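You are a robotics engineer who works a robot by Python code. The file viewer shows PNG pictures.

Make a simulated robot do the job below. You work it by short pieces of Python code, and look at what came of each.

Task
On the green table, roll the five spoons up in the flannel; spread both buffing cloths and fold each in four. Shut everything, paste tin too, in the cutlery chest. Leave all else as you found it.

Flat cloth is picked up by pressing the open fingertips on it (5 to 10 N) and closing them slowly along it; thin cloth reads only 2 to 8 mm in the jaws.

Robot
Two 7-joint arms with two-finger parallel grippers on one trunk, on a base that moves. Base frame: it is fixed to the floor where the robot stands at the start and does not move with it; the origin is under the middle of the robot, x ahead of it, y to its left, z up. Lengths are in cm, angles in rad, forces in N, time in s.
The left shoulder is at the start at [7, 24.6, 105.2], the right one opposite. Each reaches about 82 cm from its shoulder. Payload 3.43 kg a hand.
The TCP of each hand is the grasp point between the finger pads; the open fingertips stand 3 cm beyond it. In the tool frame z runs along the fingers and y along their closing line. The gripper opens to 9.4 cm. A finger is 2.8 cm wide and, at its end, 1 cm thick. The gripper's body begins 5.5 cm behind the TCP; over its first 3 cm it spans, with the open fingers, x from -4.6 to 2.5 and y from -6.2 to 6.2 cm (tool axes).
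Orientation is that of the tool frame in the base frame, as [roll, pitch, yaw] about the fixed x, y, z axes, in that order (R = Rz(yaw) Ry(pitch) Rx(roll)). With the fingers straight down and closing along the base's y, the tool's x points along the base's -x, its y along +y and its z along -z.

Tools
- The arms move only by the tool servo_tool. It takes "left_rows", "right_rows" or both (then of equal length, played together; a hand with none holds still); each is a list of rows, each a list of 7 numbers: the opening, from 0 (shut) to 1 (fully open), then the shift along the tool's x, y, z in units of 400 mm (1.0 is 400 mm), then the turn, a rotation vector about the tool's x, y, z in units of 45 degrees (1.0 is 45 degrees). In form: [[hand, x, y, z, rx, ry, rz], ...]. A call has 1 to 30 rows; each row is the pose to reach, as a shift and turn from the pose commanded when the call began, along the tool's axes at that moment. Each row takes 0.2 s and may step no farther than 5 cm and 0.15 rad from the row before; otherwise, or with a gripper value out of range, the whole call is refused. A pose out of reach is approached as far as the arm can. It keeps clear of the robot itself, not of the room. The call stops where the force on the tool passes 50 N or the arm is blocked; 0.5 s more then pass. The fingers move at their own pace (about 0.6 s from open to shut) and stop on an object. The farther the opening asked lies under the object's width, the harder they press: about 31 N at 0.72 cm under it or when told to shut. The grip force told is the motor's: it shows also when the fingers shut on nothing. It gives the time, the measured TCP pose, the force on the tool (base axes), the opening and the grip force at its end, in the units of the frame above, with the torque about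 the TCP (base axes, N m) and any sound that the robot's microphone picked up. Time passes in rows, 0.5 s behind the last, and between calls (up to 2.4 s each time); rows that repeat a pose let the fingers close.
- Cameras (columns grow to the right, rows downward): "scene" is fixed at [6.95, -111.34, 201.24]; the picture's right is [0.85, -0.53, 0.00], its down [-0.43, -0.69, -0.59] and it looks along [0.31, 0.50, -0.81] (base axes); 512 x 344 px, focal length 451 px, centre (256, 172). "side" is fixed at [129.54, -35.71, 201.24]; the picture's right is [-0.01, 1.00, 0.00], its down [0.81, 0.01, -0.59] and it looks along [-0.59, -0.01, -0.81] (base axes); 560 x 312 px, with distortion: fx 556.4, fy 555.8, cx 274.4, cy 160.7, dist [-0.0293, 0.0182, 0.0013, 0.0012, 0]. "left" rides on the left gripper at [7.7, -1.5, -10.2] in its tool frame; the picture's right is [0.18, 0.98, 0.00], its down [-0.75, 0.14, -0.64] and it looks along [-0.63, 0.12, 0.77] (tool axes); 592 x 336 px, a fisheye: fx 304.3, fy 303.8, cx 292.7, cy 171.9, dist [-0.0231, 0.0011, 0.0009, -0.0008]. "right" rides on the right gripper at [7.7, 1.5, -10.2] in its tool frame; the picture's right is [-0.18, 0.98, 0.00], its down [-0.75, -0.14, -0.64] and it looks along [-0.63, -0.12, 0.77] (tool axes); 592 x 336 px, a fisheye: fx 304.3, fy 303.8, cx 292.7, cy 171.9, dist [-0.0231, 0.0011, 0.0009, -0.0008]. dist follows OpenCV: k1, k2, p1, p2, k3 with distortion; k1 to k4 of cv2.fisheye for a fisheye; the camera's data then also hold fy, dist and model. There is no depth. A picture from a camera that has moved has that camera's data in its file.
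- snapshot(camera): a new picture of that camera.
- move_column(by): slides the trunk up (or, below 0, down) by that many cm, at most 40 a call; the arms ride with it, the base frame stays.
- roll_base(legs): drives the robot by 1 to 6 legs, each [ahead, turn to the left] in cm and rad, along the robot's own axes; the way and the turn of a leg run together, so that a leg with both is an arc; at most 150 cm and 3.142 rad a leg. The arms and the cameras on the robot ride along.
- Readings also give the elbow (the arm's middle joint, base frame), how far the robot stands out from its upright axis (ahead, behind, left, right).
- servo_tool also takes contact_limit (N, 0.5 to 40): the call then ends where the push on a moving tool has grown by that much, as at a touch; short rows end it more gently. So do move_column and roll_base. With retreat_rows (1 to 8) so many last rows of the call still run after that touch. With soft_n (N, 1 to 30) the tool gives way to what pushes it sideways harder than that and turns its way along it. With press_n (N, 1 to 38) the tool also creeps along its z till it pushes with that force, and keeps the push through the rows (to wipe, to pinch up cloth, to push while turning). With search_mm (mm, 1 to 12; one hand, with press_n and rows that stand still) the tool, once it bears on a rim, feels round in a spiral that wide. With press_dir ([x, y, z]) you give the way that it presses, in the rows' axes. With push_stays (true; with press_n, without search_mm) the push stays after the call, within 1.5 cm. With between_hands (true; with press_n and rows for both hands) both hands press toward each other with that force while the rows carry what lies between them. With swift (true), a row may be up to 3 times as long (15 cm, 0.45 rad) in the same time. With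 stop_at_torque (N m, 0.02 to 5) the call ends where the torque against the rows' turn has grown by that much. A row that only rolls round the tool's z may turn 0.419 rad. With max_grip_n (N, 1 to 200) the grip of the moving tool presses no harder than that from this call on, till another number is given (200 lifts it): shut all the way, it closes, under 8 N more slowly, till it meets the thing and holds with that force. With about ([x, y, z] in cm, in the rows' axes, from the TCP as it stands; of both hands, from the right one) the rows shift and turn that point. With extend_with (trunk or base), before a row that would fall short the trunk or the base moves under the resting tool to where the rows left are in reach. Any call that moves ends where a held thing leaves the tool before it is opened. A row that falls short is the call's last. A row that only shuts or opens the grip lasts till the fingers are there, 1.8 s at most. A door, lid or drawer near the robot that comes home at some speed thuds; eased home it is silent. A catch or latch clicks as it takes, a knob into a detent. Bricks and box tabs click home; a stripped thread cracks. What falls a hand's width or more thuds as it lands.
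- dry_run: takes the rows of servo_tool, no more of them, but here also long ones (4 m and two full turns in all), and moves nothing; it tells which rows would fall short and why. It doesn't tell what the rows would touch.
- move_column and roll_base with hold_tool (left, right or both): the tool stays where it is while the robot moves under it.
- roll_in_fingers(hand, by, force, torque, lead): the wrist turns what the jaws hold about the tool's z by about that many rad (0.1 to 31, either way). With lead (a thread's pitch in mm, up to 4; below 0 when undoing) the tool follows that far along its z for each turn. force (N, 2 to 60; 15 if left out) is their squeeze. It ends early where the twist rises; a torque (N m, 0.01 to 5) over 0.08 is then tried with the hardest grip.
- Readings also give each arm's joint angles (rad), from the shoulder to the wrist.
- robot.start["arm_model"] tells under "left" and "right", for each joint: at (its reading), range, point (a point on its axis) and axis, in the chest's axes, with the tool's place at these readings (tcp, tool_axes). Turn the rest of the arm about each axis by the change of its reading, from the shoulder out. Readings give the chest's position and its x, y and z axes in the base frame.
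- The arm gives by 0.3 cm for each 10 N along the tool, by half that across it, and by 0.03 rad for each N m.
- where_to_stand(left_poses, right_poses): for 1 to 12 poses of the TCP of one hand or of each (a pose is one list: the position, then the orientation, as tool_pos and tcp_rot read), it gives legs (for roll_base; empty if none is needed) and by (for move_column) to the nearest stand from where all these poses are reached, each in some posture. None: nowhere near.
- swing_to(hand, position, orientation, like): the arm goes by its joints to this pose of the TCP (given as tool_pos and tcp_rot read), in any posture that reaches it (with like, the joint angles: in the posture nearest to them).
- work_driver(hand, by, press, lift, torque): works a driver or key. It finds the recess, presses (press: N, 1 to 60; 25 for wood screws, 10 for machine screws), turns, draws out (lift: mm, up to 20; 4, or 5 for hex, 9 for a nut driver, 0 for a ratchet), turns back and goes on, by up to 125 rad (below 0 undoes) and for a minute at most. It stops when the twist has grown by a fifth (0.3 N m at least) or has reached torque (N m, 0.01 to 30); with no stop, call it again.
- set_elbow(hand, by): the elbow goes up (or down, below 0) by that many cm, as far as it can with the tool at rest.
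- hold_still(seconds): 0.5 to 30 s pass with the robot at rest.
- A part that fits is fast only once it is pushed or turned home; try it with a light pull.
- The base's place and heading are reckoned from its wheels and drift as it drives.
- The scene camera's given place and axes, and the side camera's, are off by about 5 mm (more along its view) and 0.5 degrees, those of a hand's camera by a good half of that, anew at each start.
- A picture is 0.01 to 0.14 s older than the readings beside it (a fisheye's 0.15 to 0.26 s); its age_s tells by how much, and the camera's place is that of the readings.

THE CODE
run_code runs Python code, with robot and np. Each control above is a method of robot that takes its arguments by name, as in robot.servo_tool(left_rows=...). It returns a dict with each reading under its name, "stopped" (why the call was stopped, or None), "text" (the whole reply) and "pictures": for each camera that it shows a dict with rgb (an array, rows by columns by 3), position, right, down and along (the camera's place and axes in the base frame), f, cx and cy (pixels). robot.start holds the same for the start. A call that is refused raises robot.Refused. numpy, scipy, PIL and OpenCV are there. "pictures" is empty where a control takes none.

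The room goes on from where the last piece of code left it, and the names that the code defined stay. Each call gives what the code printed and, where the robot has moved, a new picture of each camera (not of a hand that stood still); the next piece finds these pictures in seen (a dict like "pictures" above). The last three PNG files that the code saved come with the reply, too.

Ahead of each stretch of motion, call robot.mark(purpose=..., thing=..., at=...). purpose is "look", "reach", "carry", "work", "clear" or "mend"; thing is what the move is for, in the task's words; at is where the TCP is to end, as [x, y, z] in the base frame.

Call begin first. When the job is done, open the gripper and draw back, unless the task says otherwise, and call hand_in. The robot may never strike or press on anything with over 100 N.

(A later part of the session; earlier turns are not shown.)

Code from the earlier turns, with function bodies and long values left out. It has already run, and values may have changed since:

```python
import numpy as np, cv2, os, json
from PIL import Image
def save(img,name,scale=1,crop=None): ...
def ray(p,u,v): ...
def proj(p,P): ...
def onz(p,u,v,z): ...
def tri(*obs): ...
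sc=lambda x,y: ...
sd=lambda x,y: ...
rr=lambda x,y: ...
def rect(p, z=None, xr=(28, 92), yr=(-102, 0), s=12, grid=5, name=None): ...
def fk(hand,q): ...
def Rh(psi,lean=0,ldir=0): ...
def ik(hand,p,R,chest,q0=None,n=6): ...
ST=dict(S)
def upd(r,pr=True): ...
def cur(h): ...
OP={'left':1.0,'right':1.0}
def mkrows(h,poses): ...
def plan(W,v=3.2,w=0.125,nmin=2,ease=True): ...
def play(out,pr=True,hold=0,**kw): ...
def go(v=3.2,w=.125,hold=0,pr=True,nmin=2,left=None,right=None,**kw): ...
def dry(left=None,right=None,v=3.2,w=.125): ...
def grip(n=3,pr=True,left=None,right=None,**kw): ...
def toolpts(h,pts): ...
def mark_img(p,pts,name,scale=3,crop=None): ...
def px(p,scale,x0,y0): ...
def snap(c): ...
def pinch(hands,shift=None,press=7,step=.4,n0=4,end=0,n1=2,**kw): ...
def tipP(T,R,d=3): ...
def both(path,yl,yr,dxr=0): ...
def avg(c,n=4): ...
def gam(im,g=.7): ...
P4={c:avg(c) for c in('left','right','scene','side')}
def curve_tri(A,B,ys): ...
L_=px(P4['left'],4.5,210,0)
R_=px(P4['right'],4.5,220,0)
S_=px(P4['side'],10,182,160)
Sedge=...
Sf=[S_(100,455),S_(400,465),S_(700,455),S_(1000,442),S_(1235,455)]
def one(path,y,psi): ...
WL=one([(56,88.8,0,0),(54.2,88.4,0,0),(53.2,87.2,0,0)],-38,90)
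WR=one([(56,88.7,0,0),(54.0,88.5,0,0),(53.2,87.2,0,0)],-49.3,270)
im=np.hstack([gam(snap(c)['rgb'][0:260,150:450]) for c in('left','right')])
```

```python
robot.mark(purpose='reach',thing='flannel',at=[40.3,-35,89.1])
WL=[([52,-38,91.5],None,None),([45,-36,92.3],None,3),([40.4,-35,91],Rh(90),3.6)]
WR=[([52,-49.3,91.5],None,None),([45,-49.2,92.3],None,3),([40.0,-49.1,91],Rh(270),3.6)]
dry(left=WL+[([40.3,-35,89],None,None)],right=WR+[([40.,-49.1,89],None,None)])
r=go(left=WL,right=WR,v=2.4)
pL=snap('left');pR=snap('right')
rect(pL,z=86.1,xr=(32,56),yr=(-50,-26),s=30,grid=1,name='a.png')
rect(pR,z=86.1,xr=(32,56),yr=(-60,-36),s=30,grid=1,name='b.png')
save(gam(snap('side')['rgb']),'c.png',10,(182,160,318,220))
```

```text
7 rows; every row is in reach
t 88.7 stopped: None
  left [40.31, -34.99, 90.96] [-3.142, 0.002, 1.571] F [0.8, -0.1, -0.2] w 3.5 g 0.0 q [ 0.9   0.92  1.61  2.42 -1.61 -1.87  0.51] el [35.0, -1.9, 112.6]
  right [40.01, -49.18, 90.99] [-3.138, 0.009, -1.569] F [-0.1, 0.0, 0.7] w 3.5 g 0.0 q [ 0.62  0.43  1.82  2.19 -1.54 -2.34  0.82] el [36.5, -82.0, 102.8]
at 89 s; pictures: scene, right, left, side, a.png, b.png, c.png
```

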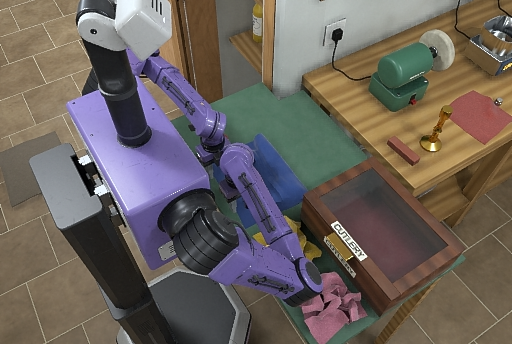

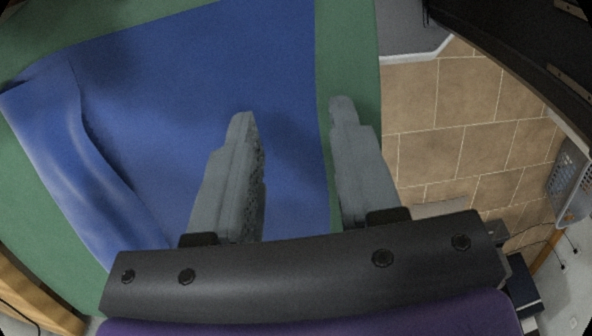

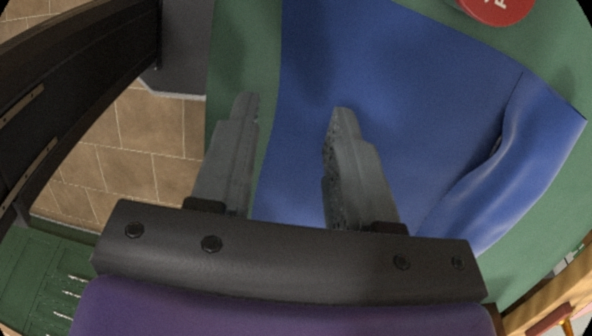

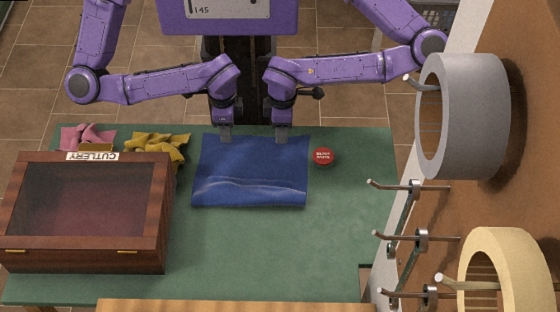

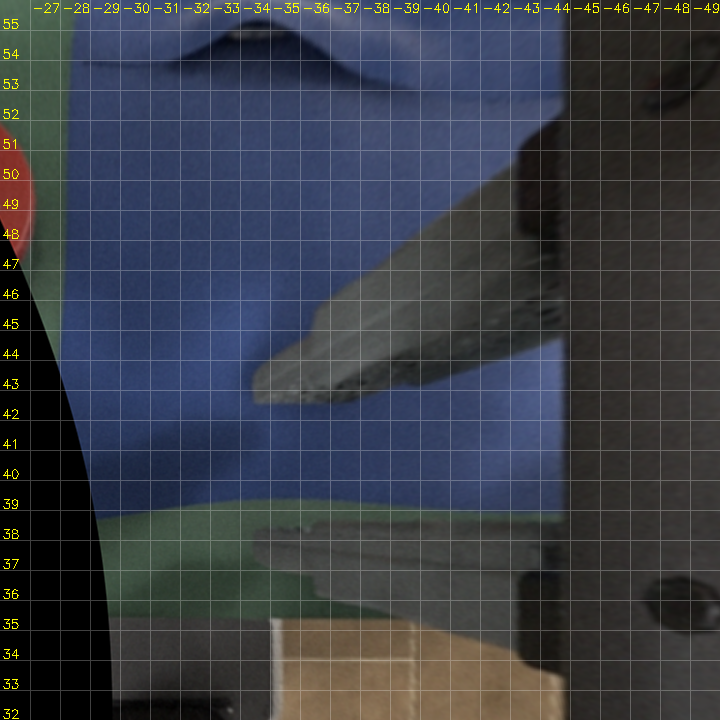

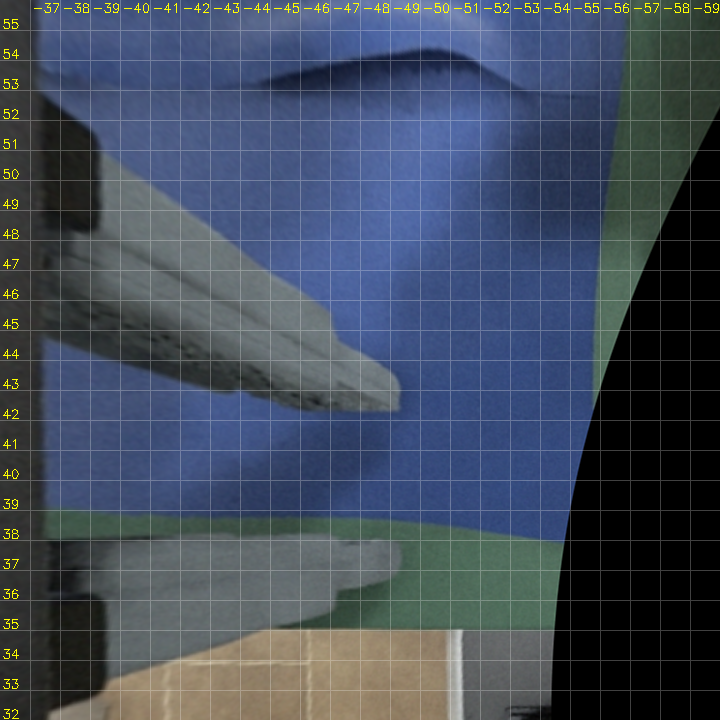

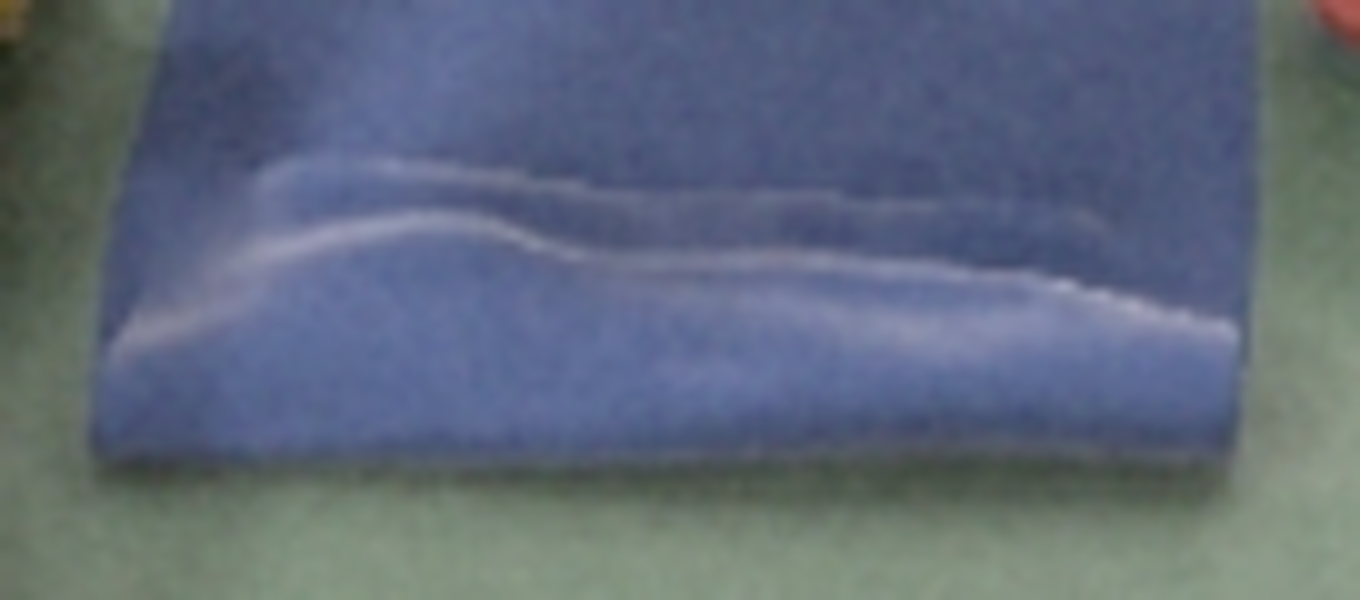

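```python
r=go(left=[([41.55,-35,89.55],Rh(90),None)],right=[([40.85,-49.1,89.55],Rh(270),None)],v=1.2,pr=False)
robot.mark(purpose='work',thing='flannel',at=[42.2,-35,89.1])
r=pinch(['left','right'],{'left':[.7,0,0],'right':[.7,0,0]},n0=3,n1=3)
im=np.hstack([gam(snap(c)['rgb'][0:260,150:450]) for c in('left','right')]);save(im,'a.png',2.3)
rect(snap('side'),z=86.1,xr=(32,70),yr=(-62,-20),s=22,grid=2,name='b.png')
```

```text
t 99.1 stopped: None
  left [42.19, -35.09, 89.06] [-3.14, 0.002, 1.573] F [-0.7, -0.6, 8.1] w 0.62 g 28.2 q [ 0.91  0.9   1.6   2.32 -1.64 -1.8   0.43] el [35.5, -2.5, 112.3]
  right [41.38, -49.04, 89.12] [3.14, -0.004, -1.571] F [-0.7, 0.8, 6.0] w 0.21 g 11.9 q [ 0.63  0.42  1.81  2.11 -1.6  -2.26  0.73] el [36.6, -81.8, 102.9]
at 99 s; pictures: scene, right, left, side, a.png, b.png
```

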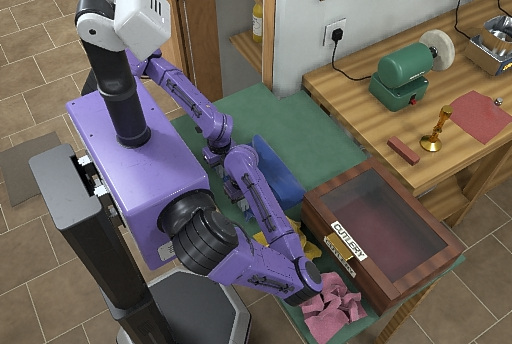

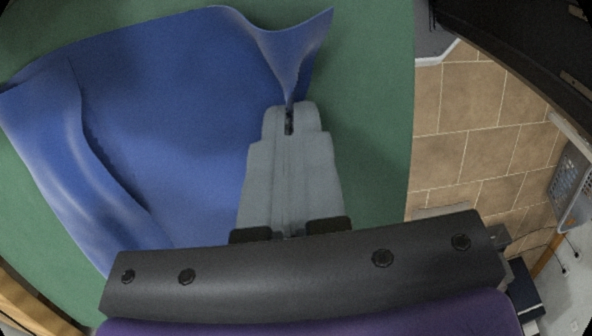

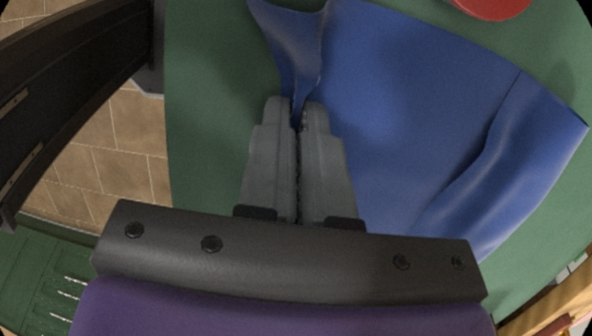

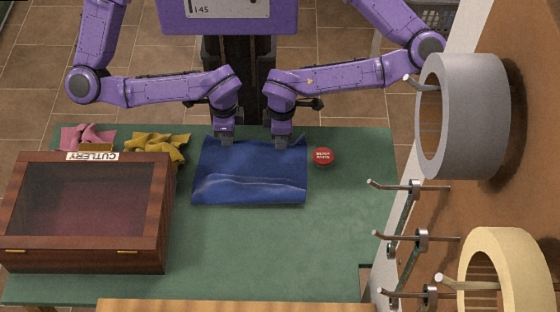

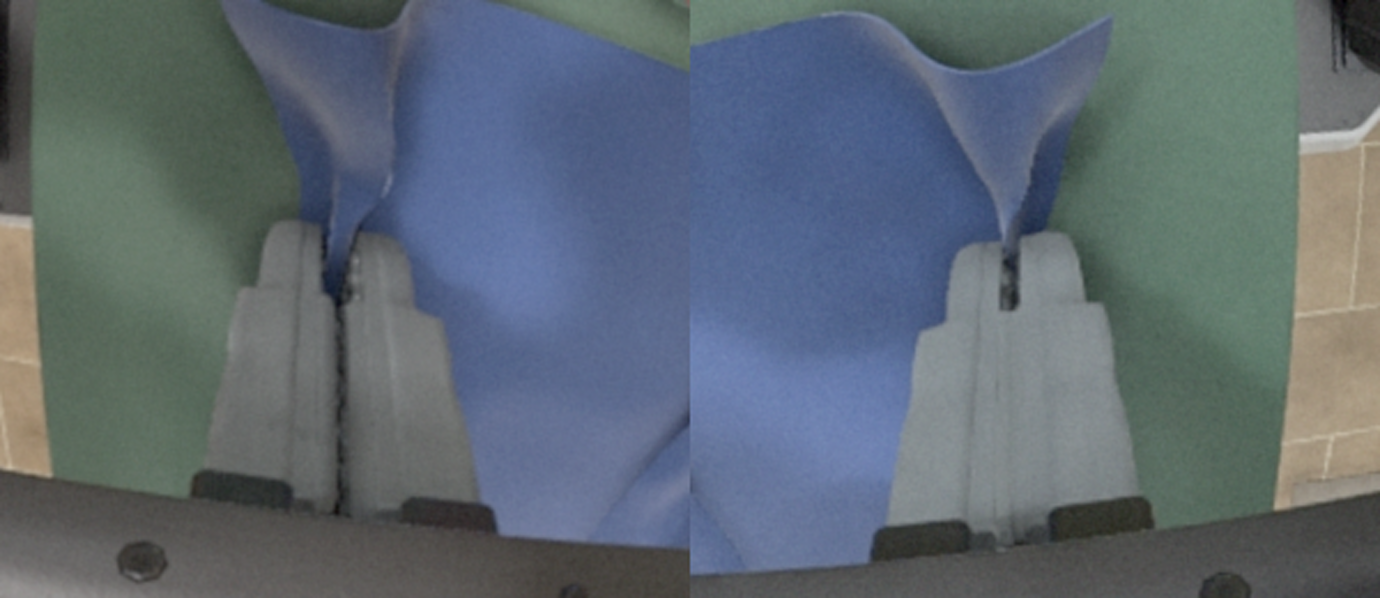

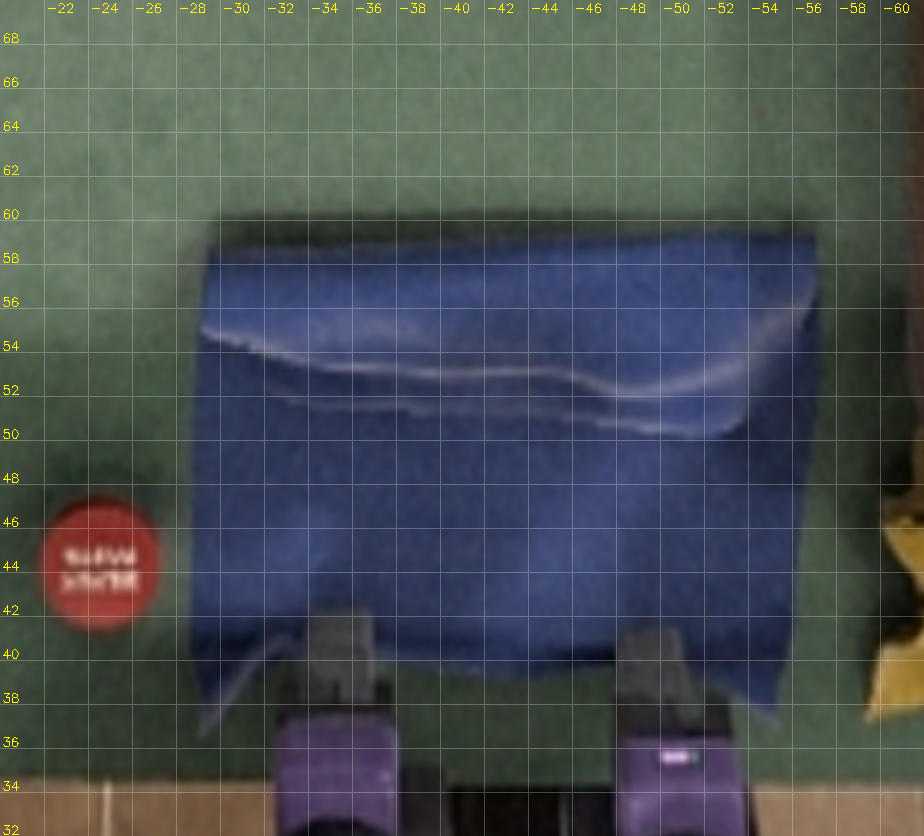

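```python
WL=one([(42.6,87.8,2,0),(44.6,91.6,6,0),(49,95.6,12,0),(54.5,96.9,17,0),(59.8,95.2,20,0),(62.6,91.5,22,0),(62.5,88.6,22,0)],-35.1,90)
WR=one([(41.8,87.8,2,0),(43.9,91.8,6,0),(48.7,96.0,12,0),(54.5,97.4,17,0),(60.1,95.4,20,0),(63.1,91.5,22,0),(63.1,88.3,22,0)],-49.1,270)
dry(left=WL,right=WR)
robot.mark(purpose='work',thing='flannel',at=[63.6,-35,91.4])
r=go(left=WL,right=WR,v=2.0,w=.09)
im=np.hstack([gam(snap(c)['rgb'][0:260,150:450]) for c in('left','right')]);save(im,'a.png',2.3)
save(gam(snap('scene')['rgb']),'b.png',7,(200,110,340,220))
```

```text
12 rows; every row is in reach
t 103.4 stopped: None
  left [63.77, -35.04, 91.13] [-2.761, -0.002, 1.567] F [-0.4, -1.5, 0.5] w 0.62 g 27.6 q [ 1.15  0.41  1.76  1.19 -0.93 -2.14 -0.07] el [45.0, -14.3, 114.0]
  right [64.39, -49.11, 90.88] [2.756, 0.0, -1.567] F [-0.6, 0.3, 0.1] w 0.21 g 12.0 q [ 1.06  0.02  2.    0.88 -1.13 -2.27  0.04] el [45.7, -70.4, 111.7]
at 103 s; pictures: scene, right, left, side, a.png, b.png
```

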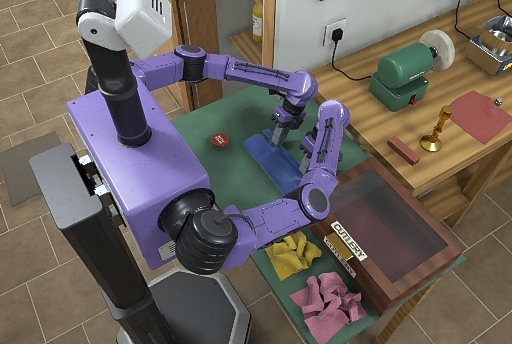

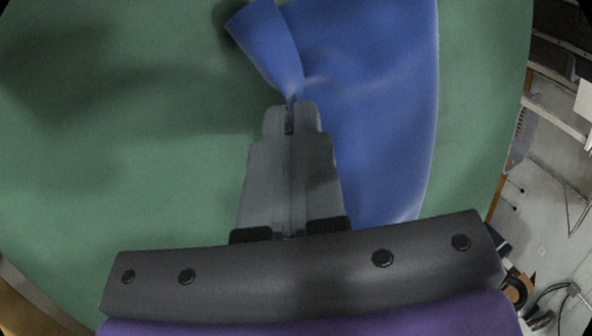

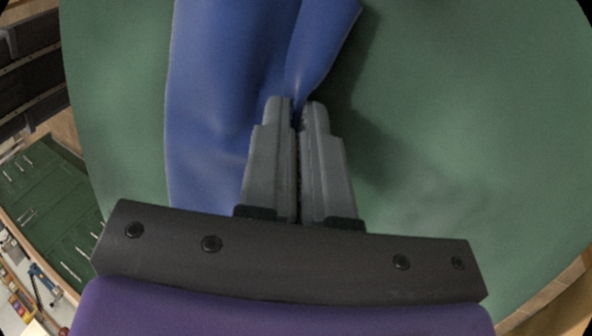

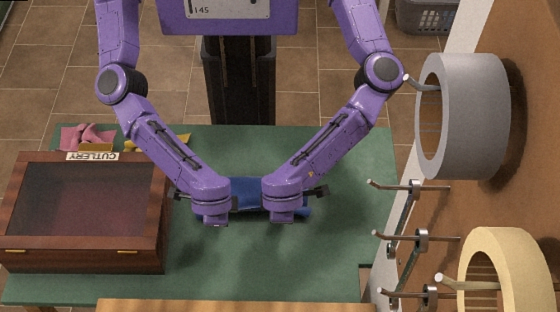

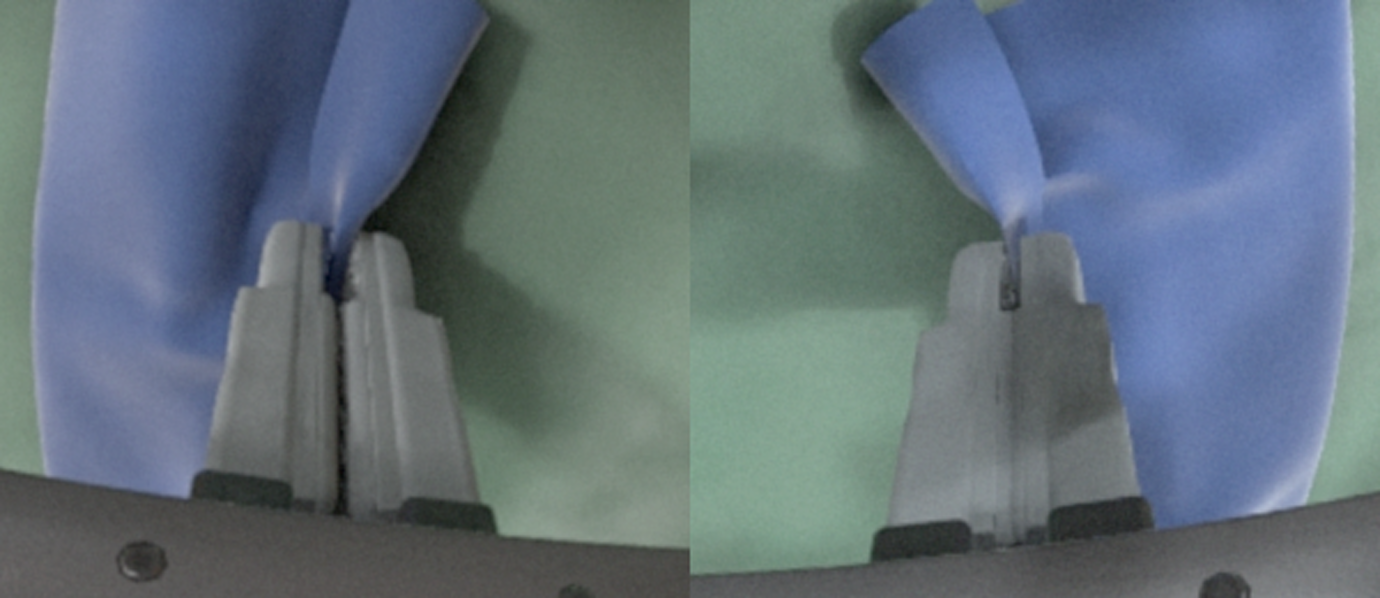

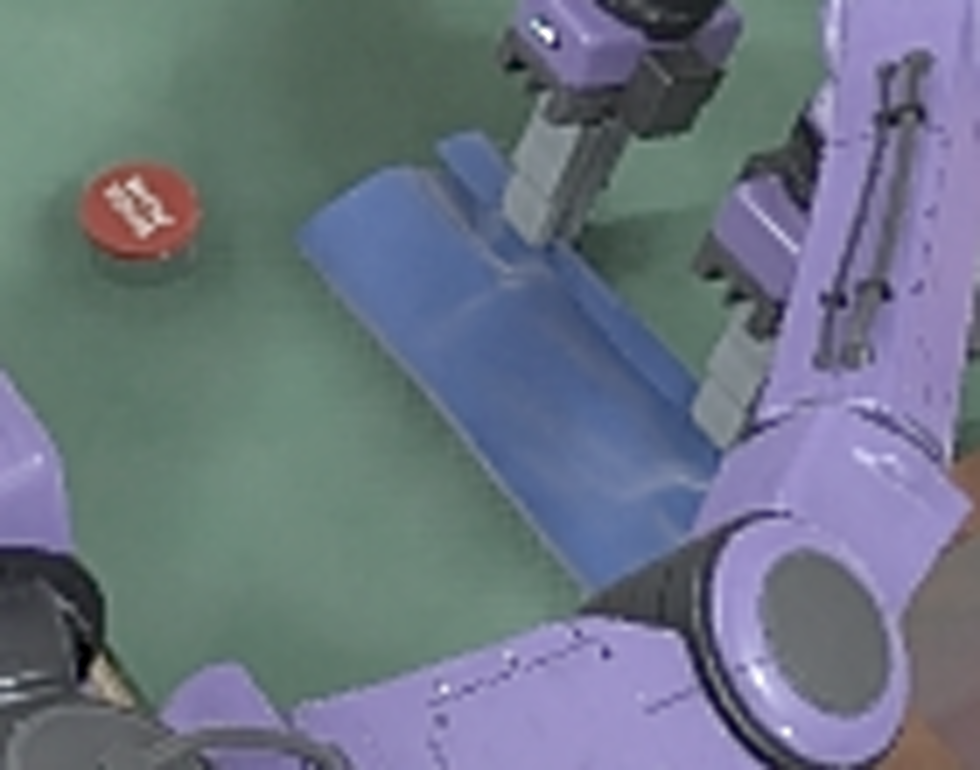

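```python
pL=avg('left');pR=avg('right')
a=rect(pL,z=87.6,xr=(48,70),yr=(-48,-26),s=28,grid=1);b=rect(pR,z=87.6,xr=(48,70),yr=(-59,-37),s=28,grid=1)
Image.fromarray(gam(np.hstack([a,b]))).save('a.png')
rect(avg('scene'),z=87.6,xr=(46,70),yr=(-62,-20),s=26,grid=2,name='b.png')
```

```text
at 103 s; pictures: a.png, b.png
```

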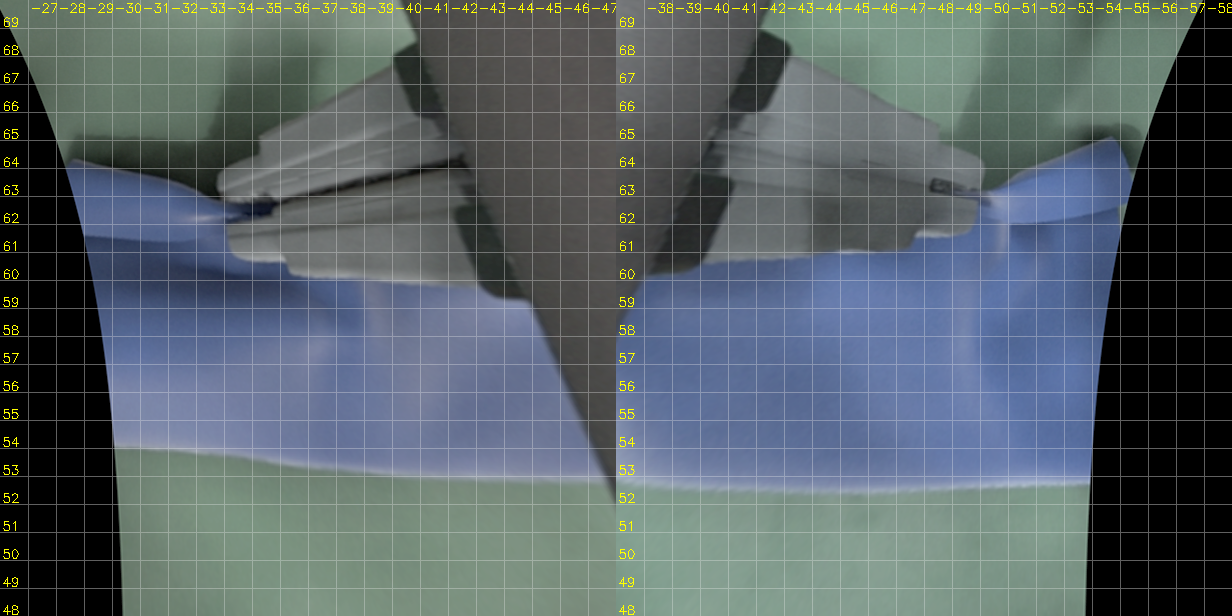

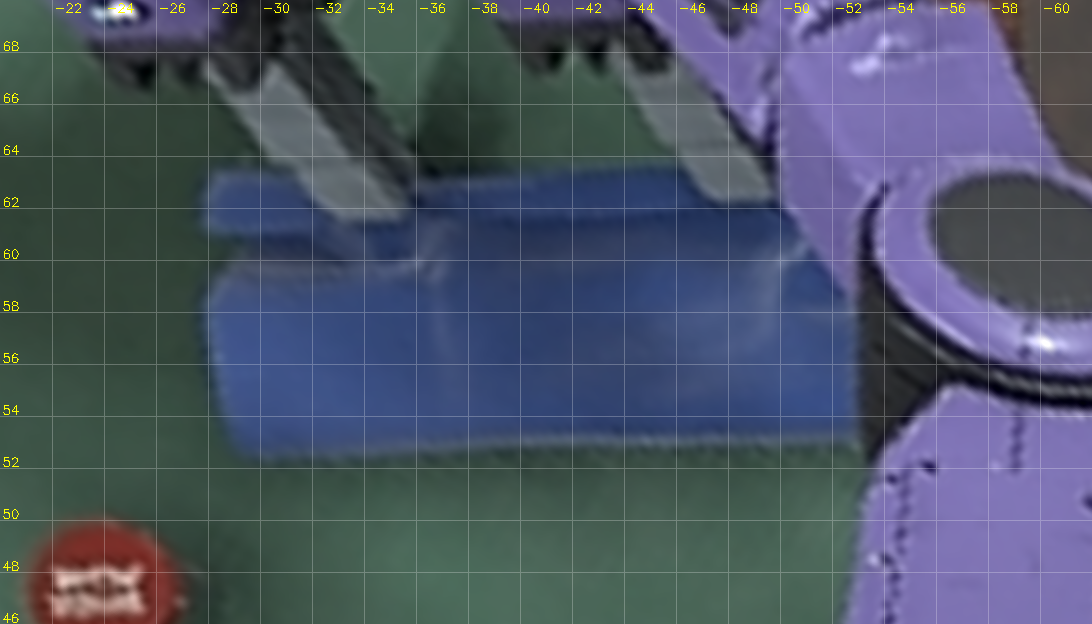

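```python
WL=one([(63.7,87.1,8,0)],-35.05,90);WR=one([(64.5,87.0,8,0)],-49.1,270)
r=go(left=WL,right=WR,v=.8,w=.08,pr=False)
im0=np.hstack([gam(snap(c)['rgb'][0:200,150:450]) for c in('left','right')])
robot.mark(purpose='clear',thing='flannel',at=[68,-35,93])
WL=one([(64.6,86.9,5,2.2),(66.2,86.7,3,2.6),(68.3,86.8,0,2.6),(68.6,88.5,0,3),(66,92,0,5)],-35.05,90)
WR=one([(65.4,86.9,5,2.2),(67,86.7,3,2.6),(69.1,86.8,0,2.6),(69.4,88.5,0,3),(66.5,92,0,5)],-49.1,270)
r=go(left=WL,right=WR,v=1.0,w=.08)
pL=avg('left');pR=avg('right')
save(np.vstack([im0,np.hstack([gam(p['rgb'][0:260,50:350] if p is pL else p['rgb'][0:260,250:550]) for p in(pL,pR)])]),'c.png',2.2)
a=rect(pL,z=87,xr=(48,72),yr=(-48,-26),s=28,grid=1);b=rect(pR,z=87,xr=(48,72),yr=(-59,-37),s=28,grid=1)
Image.fromarray(gam(np.hstack([a,b]))).save('a.png')
save(gam(avg('scene')['rgb']),'b.png',7,(200,110,340,220))
```

```text
t 108.4 stopped: None
  left [65.97, -34.98, 94.97] [3.138, -0.002, 1.573] F [0.3, 0.0, -0.7] w 4.83 g 0.1 q [ 1.17  0.57  1.79  1.54 -1.3  -1.89 -0.04] el [43.6, -10.0, 115.3]
  right [66.56, -49.12, 94.95] [-3.138, -0.004, -1.571] F [0.5, -0.1, -0.1] w 5.11 g 0.2 q [ 1.06  0.19  1.98  1.3  -1.43 -2.09  0.11] el [45.6, -75.3, 111.6]
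at 108 s; pictures: scene, right, left, side, c.png, a.png, b.png
```

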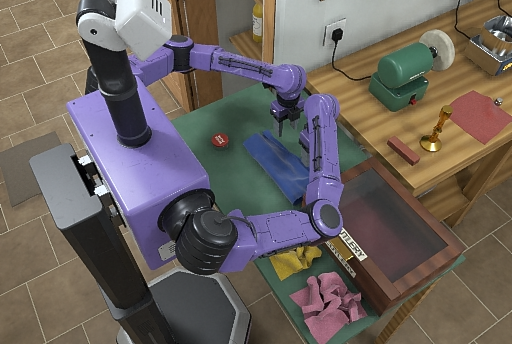

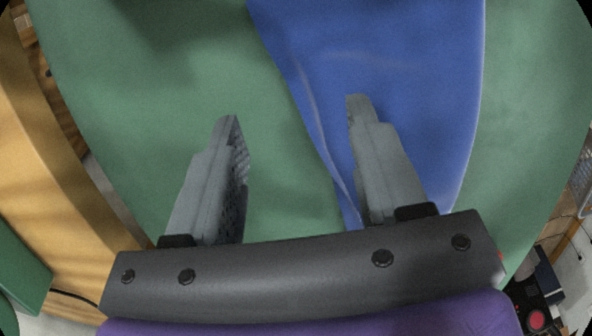

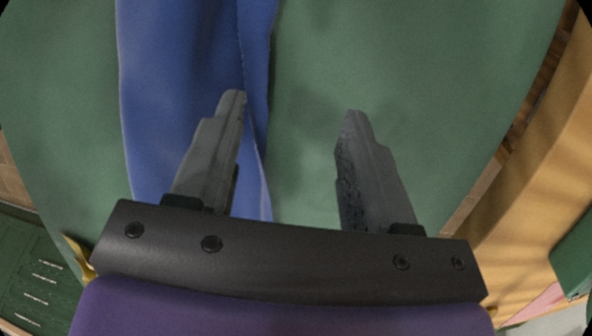

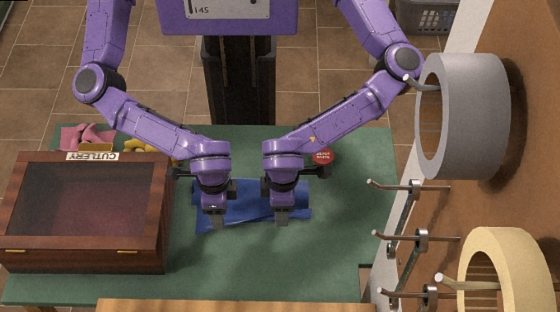

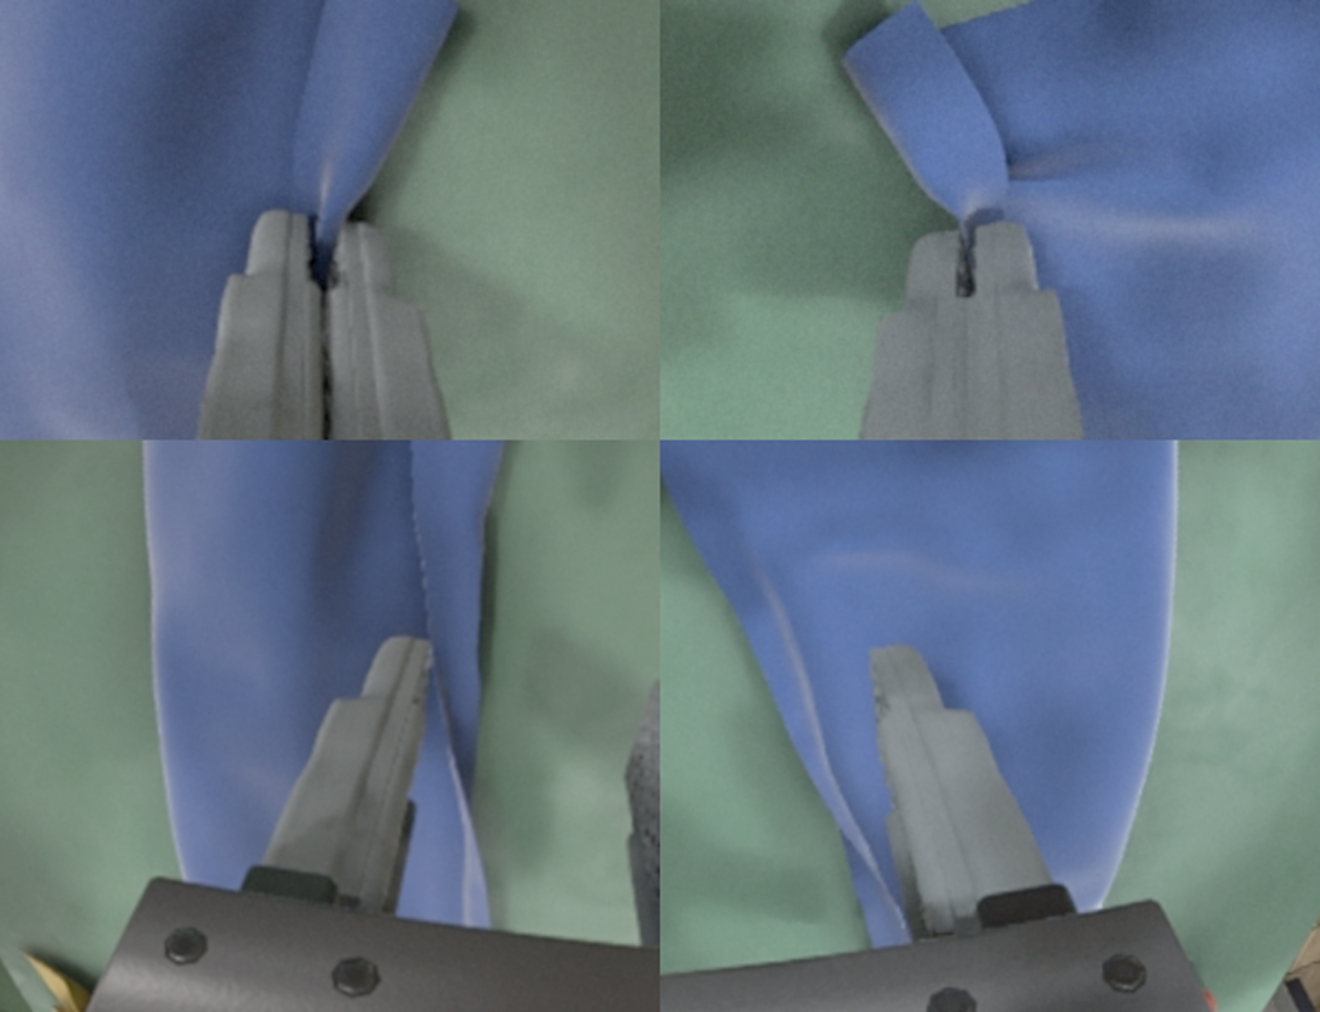

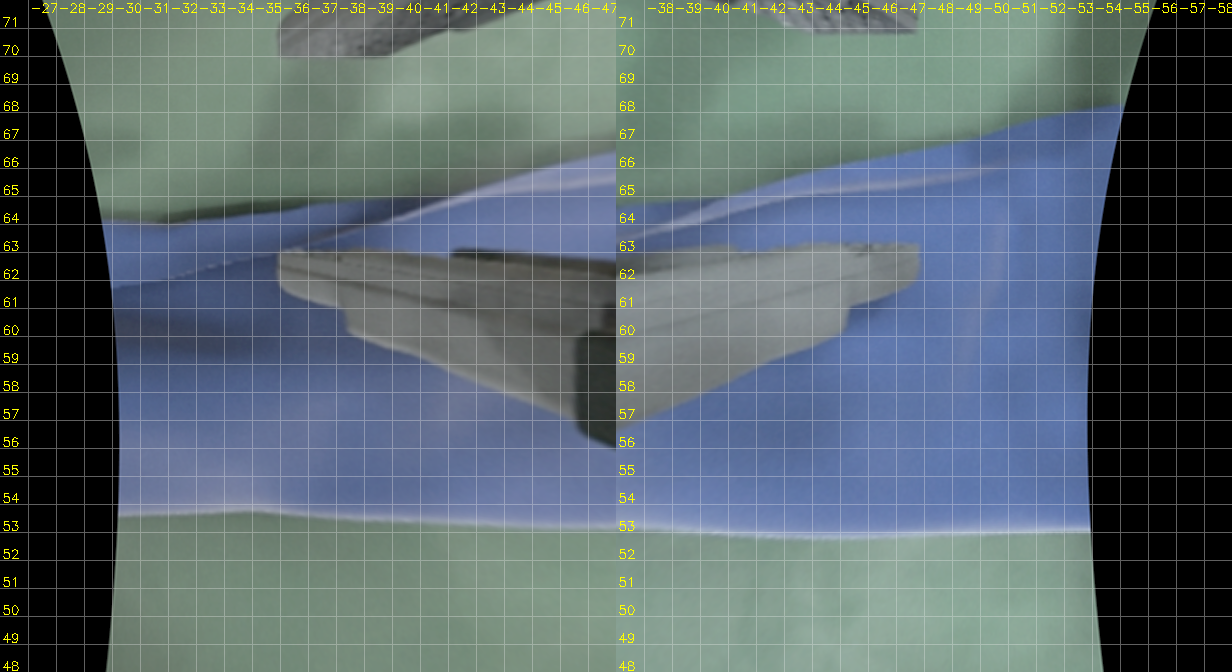

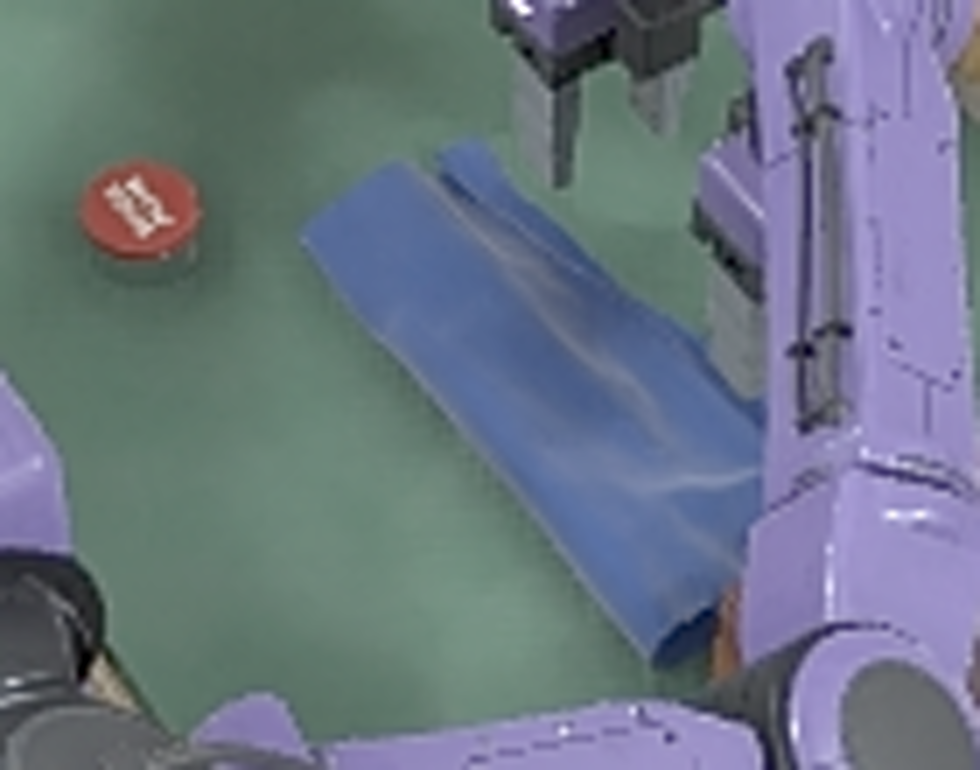

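```python
robot.mark(purpose='reach',thing='flannel roll',at=[56.8,-35.8,89.5])
WL=one([(60,92.6,0,7.5),(56.9,91,0,8.6),(56.8,86.55,0,8.6)],-35.8,90)
WR=one([(60.3,92.6,0,7.5),(56.8,91,0,8.8),(56.7,86.55,0,8.8)],-48.7,270)
r=go(left=WL,right=WR,v=1.8)
im0=np.hstack([gam(snap(c)['rgb'][0:230,100:500]) for c in('left','right')])
robot.mark(purpose='work',thing='flannel roll',at=[56.8,-35.8,89.5])
ws=list(np.arange(8.2,4.7,-.5))
rows=[[w/9.41,0,0,0,0,0,0] for w in ws]
r=upd(robot.servo_tool(left_rows=rows,right_rows=rows,max_grip_n=9));OP['left']=OP['right']=ws[-1]/9.41
im1=np.hstack([gam(snap(c)['rgb'][0:230,100:500]) for c in('left','right')])
save(np.vstack([im0,im1]),'a.png',1.7)
save(gam(avg('side')['rgb']),'c.png',8,(175,150,325,240))
```

```text
t 111.0 stopped: None
  left [56.81, -35.83, 89.58] [-3.14, 0.003, 1.572] F [-0.7, -0.5, 0.6] w 8.62 g 0.1 q [ 1.02  0.7   1.72  1.85 -1.46 -1.79  0.12] el [40.2, -6.9, 112.7]
  right [56.67, -48.63, 89.61] [3.136, 0.002, -1.571] F [0.1, 0.3, 0.8] w 8.81 g 0.1 q [ 0.88  0.32  1.88  1.65 -1.53 -2.04  0.31] el [42.3, -78.9, 107.4]
t 113.8 stopped: None
  left [56.79, -35.82, 89.57] [-3.142, 0.0, 1.573] F [-0.3, 0.1, 1.1] w 4.99 g 0.6 q [ 1.03  0.7   1.72  1.85 -1.46 -1.79  0.12] el [40.3, -6.9, 112.8]
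  right [56.72, -48.66, 89.64] [3.138, 0.002, -1.569] F [-0.1, 0.5, 0.5] w 5.01 g 0.7 q [ 0.88  0.32  1.88  1.65 -1.53 -2.04  0.31] el [42.3, -79.0, 107.5]
at 114 s; pictures: scene, right, left, side, a.png, c.png
```

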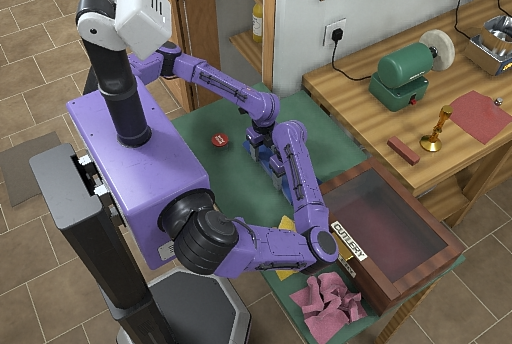

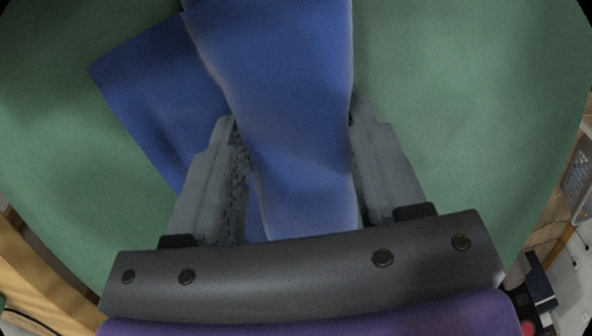

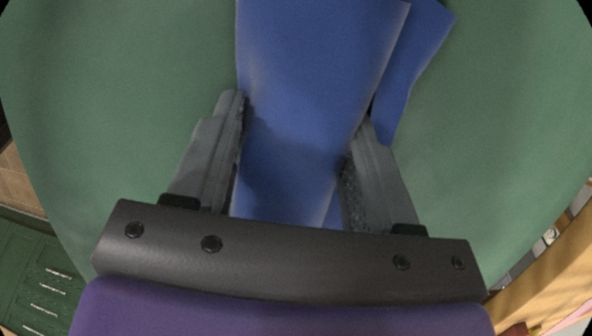

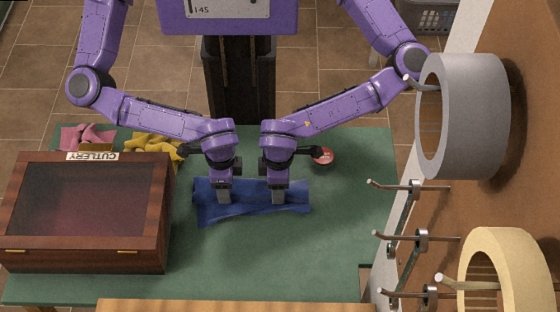

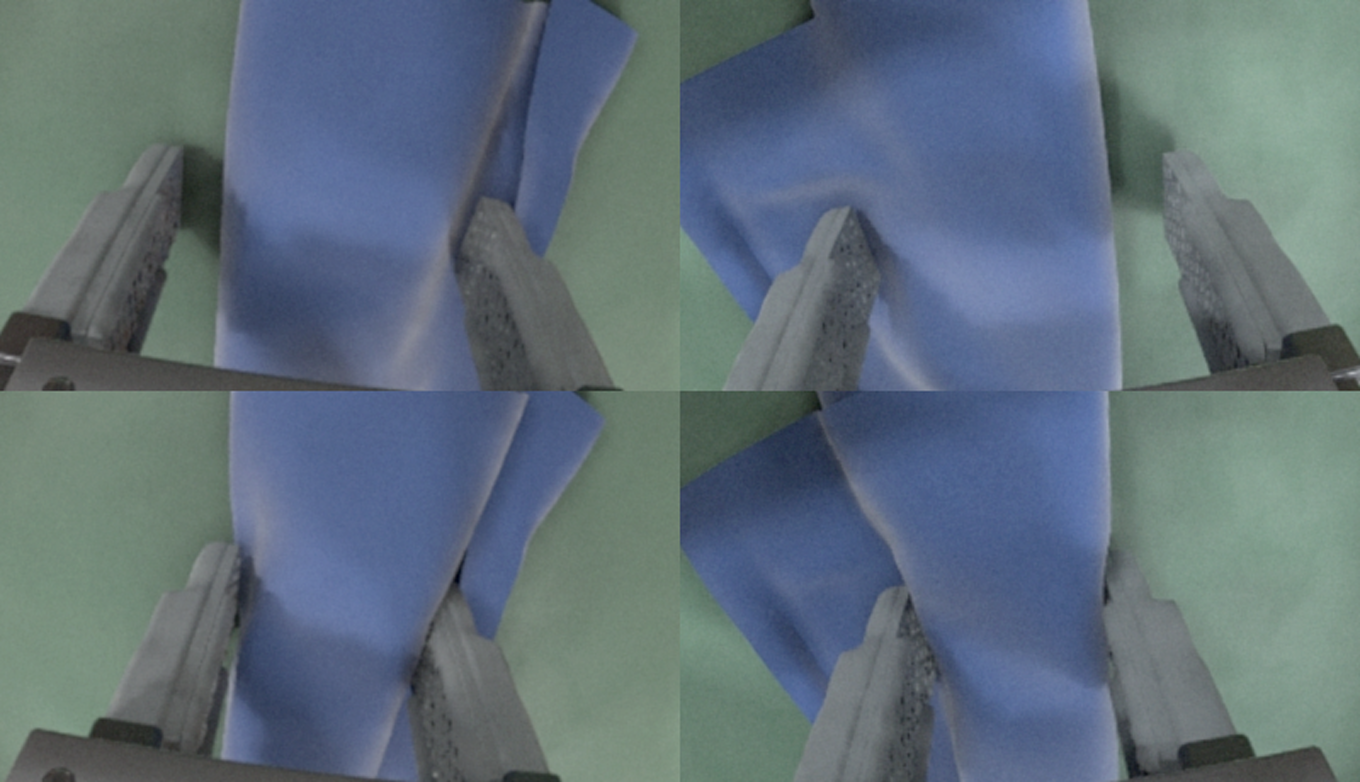

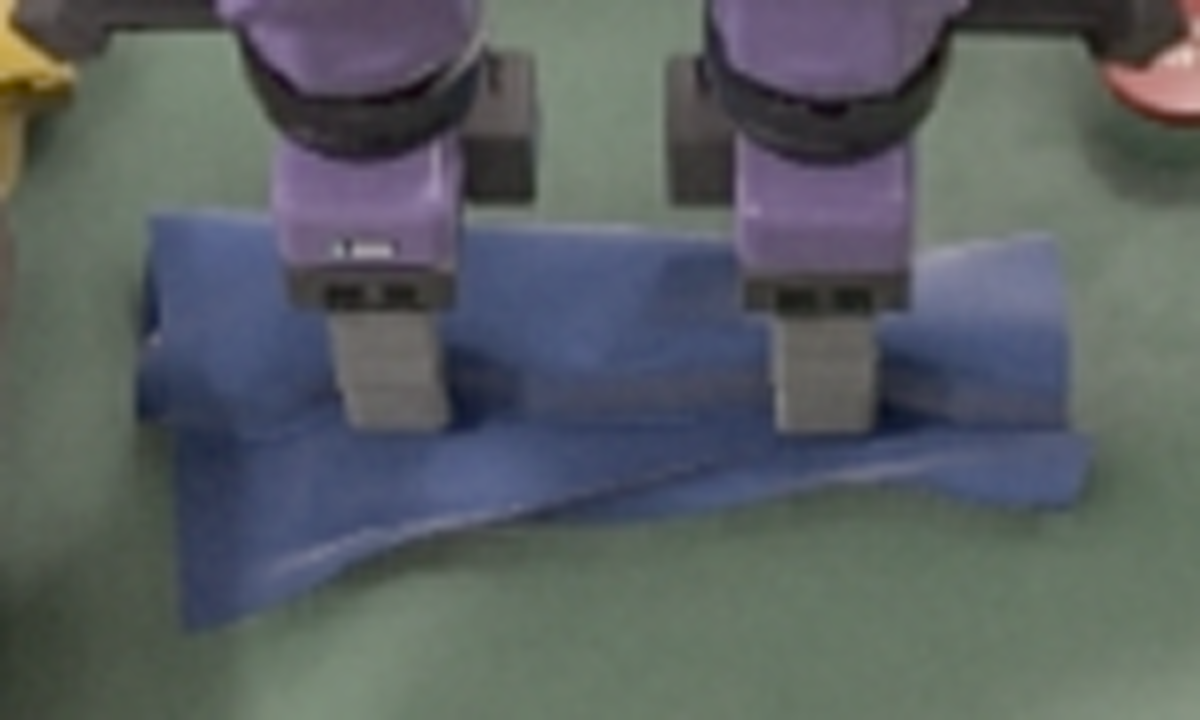

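```python
rows=[[w/9.41,0,0,0,0,0,0] for w in (4.3,3.9,3.5,3.1,3.1)]
r=upd(robot.servo_tool(left_rows=rows,right_rows=rows,max_grip_n=9));OP['left']=OP['right']=3.1/9.41
im1=np.hstack([gam(snap(c)['rgb'][0:230,100:500]) for c in('left','right')])
save(im1,'a.png',1.7)
```

```text
t 115.6 stopped: None
  left [56.8, -35.83, 89.63] [-3.14, 0.002, 1.574] F [-0.2, -0.1, 2.6] w 4.26 g 7.2 q [ 1.03  0.7   1.72  1.84 -1.46 -1.79  0.12] el [40.3, -6.9, 112.8]
  right [56.63, -48.66, 89.65] [-3.142, 0.002, -1.569] F [0.9, 0.3, 2.5] w 4.14 g 8.6 q [ 0.88  0.32  1.88  1.65 -1.53 -2.04  0.31] el [42.3, -79.0, 107.5]
at 116 s; pictures: scene, right, left, side, a.png
```

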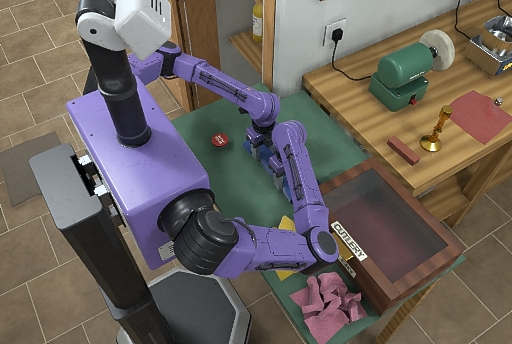

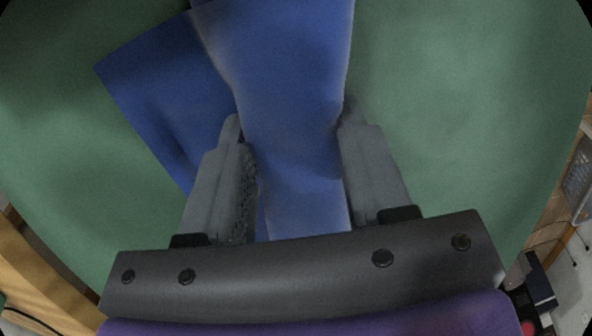

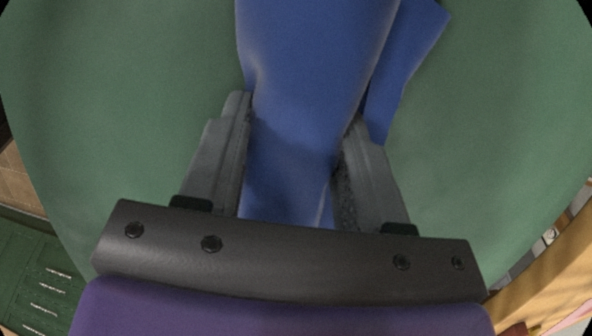

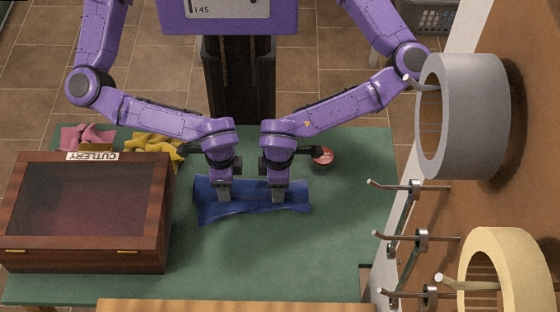

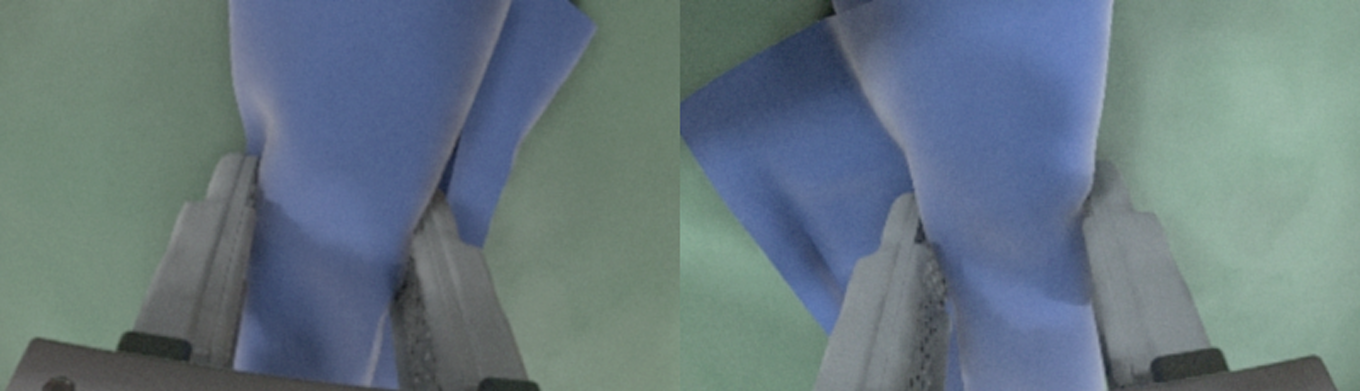

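```python
robot.mark(purpose='work',thing='flannel roll',at=[60,-35.8,96])
WL=one([(57.3,89,0,3.1),(60,93,0,3.1)],-35.8,90)
WR=one([(57.2,89,0,3.1),(59.9,93,0,3.1)],-48.66,270)
r=go(left=WL,right=WR,v=1.5)
im1=np.hstack([gam(snap(c)['rgb'][0:230,100:500]) for c in('left','right')])
save(im1,'a.png',1.7)
save(gam(avg('side')['rgb']),'c.png',8,(175,150,325,240))
save(gam(avg('scene')['rgb']),'b.png',7,(200,100,340,220))
```

```text
t 117.7 stopped: stopped in row 7 (right hand): the held thing left the tool; the commanded pose is now the measured one
  left [60.0, -35.86, 95.99] [3.14, -0.005, 1.567] F [-0.2, 0.0, -0.7] w 3.43 g 0.1 q [ 1.17  0.67  1.76  1.8  -1.27 -1.92  0.14] el [42.2, -7.5, 115.7]
  right [59.97, -48.64, 95.96] [3.136, 0.003, -1.569] F [-0.1, 0.2, -0.1] w 3.27 g 0.1 q [ 1.02  0.3   1.92  1.6  -1.34 -2.16  0.35] el [44.7, -78.3, 110.9]
t: 117.7
left_tool_pos: [60.0, -35.86, 95.99]
left_tcp_rot: [3.14, -0.005, 1.567]
left_contact_force: [-0.2, 0.0, -0.7]
left_wrist_torque: [-0.02, -0.04, 0.0]
left_gripper_width: 3.43
left_grip_force: 0.1
left_joint angles: [1.168, 0.672, 1.759, 1.805, -1.271, -1.925, 0.145]
left_elbow: [42.2, -7.5, 115.7]
right_tool_pos: [59.97, -48.64, 95.96]
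right_tcp_rot: [3.136, 0.003, -1.569]
right_contact_f
at 118 s; pictures: scene, right, left, side, a.png, c.png, b.png
```

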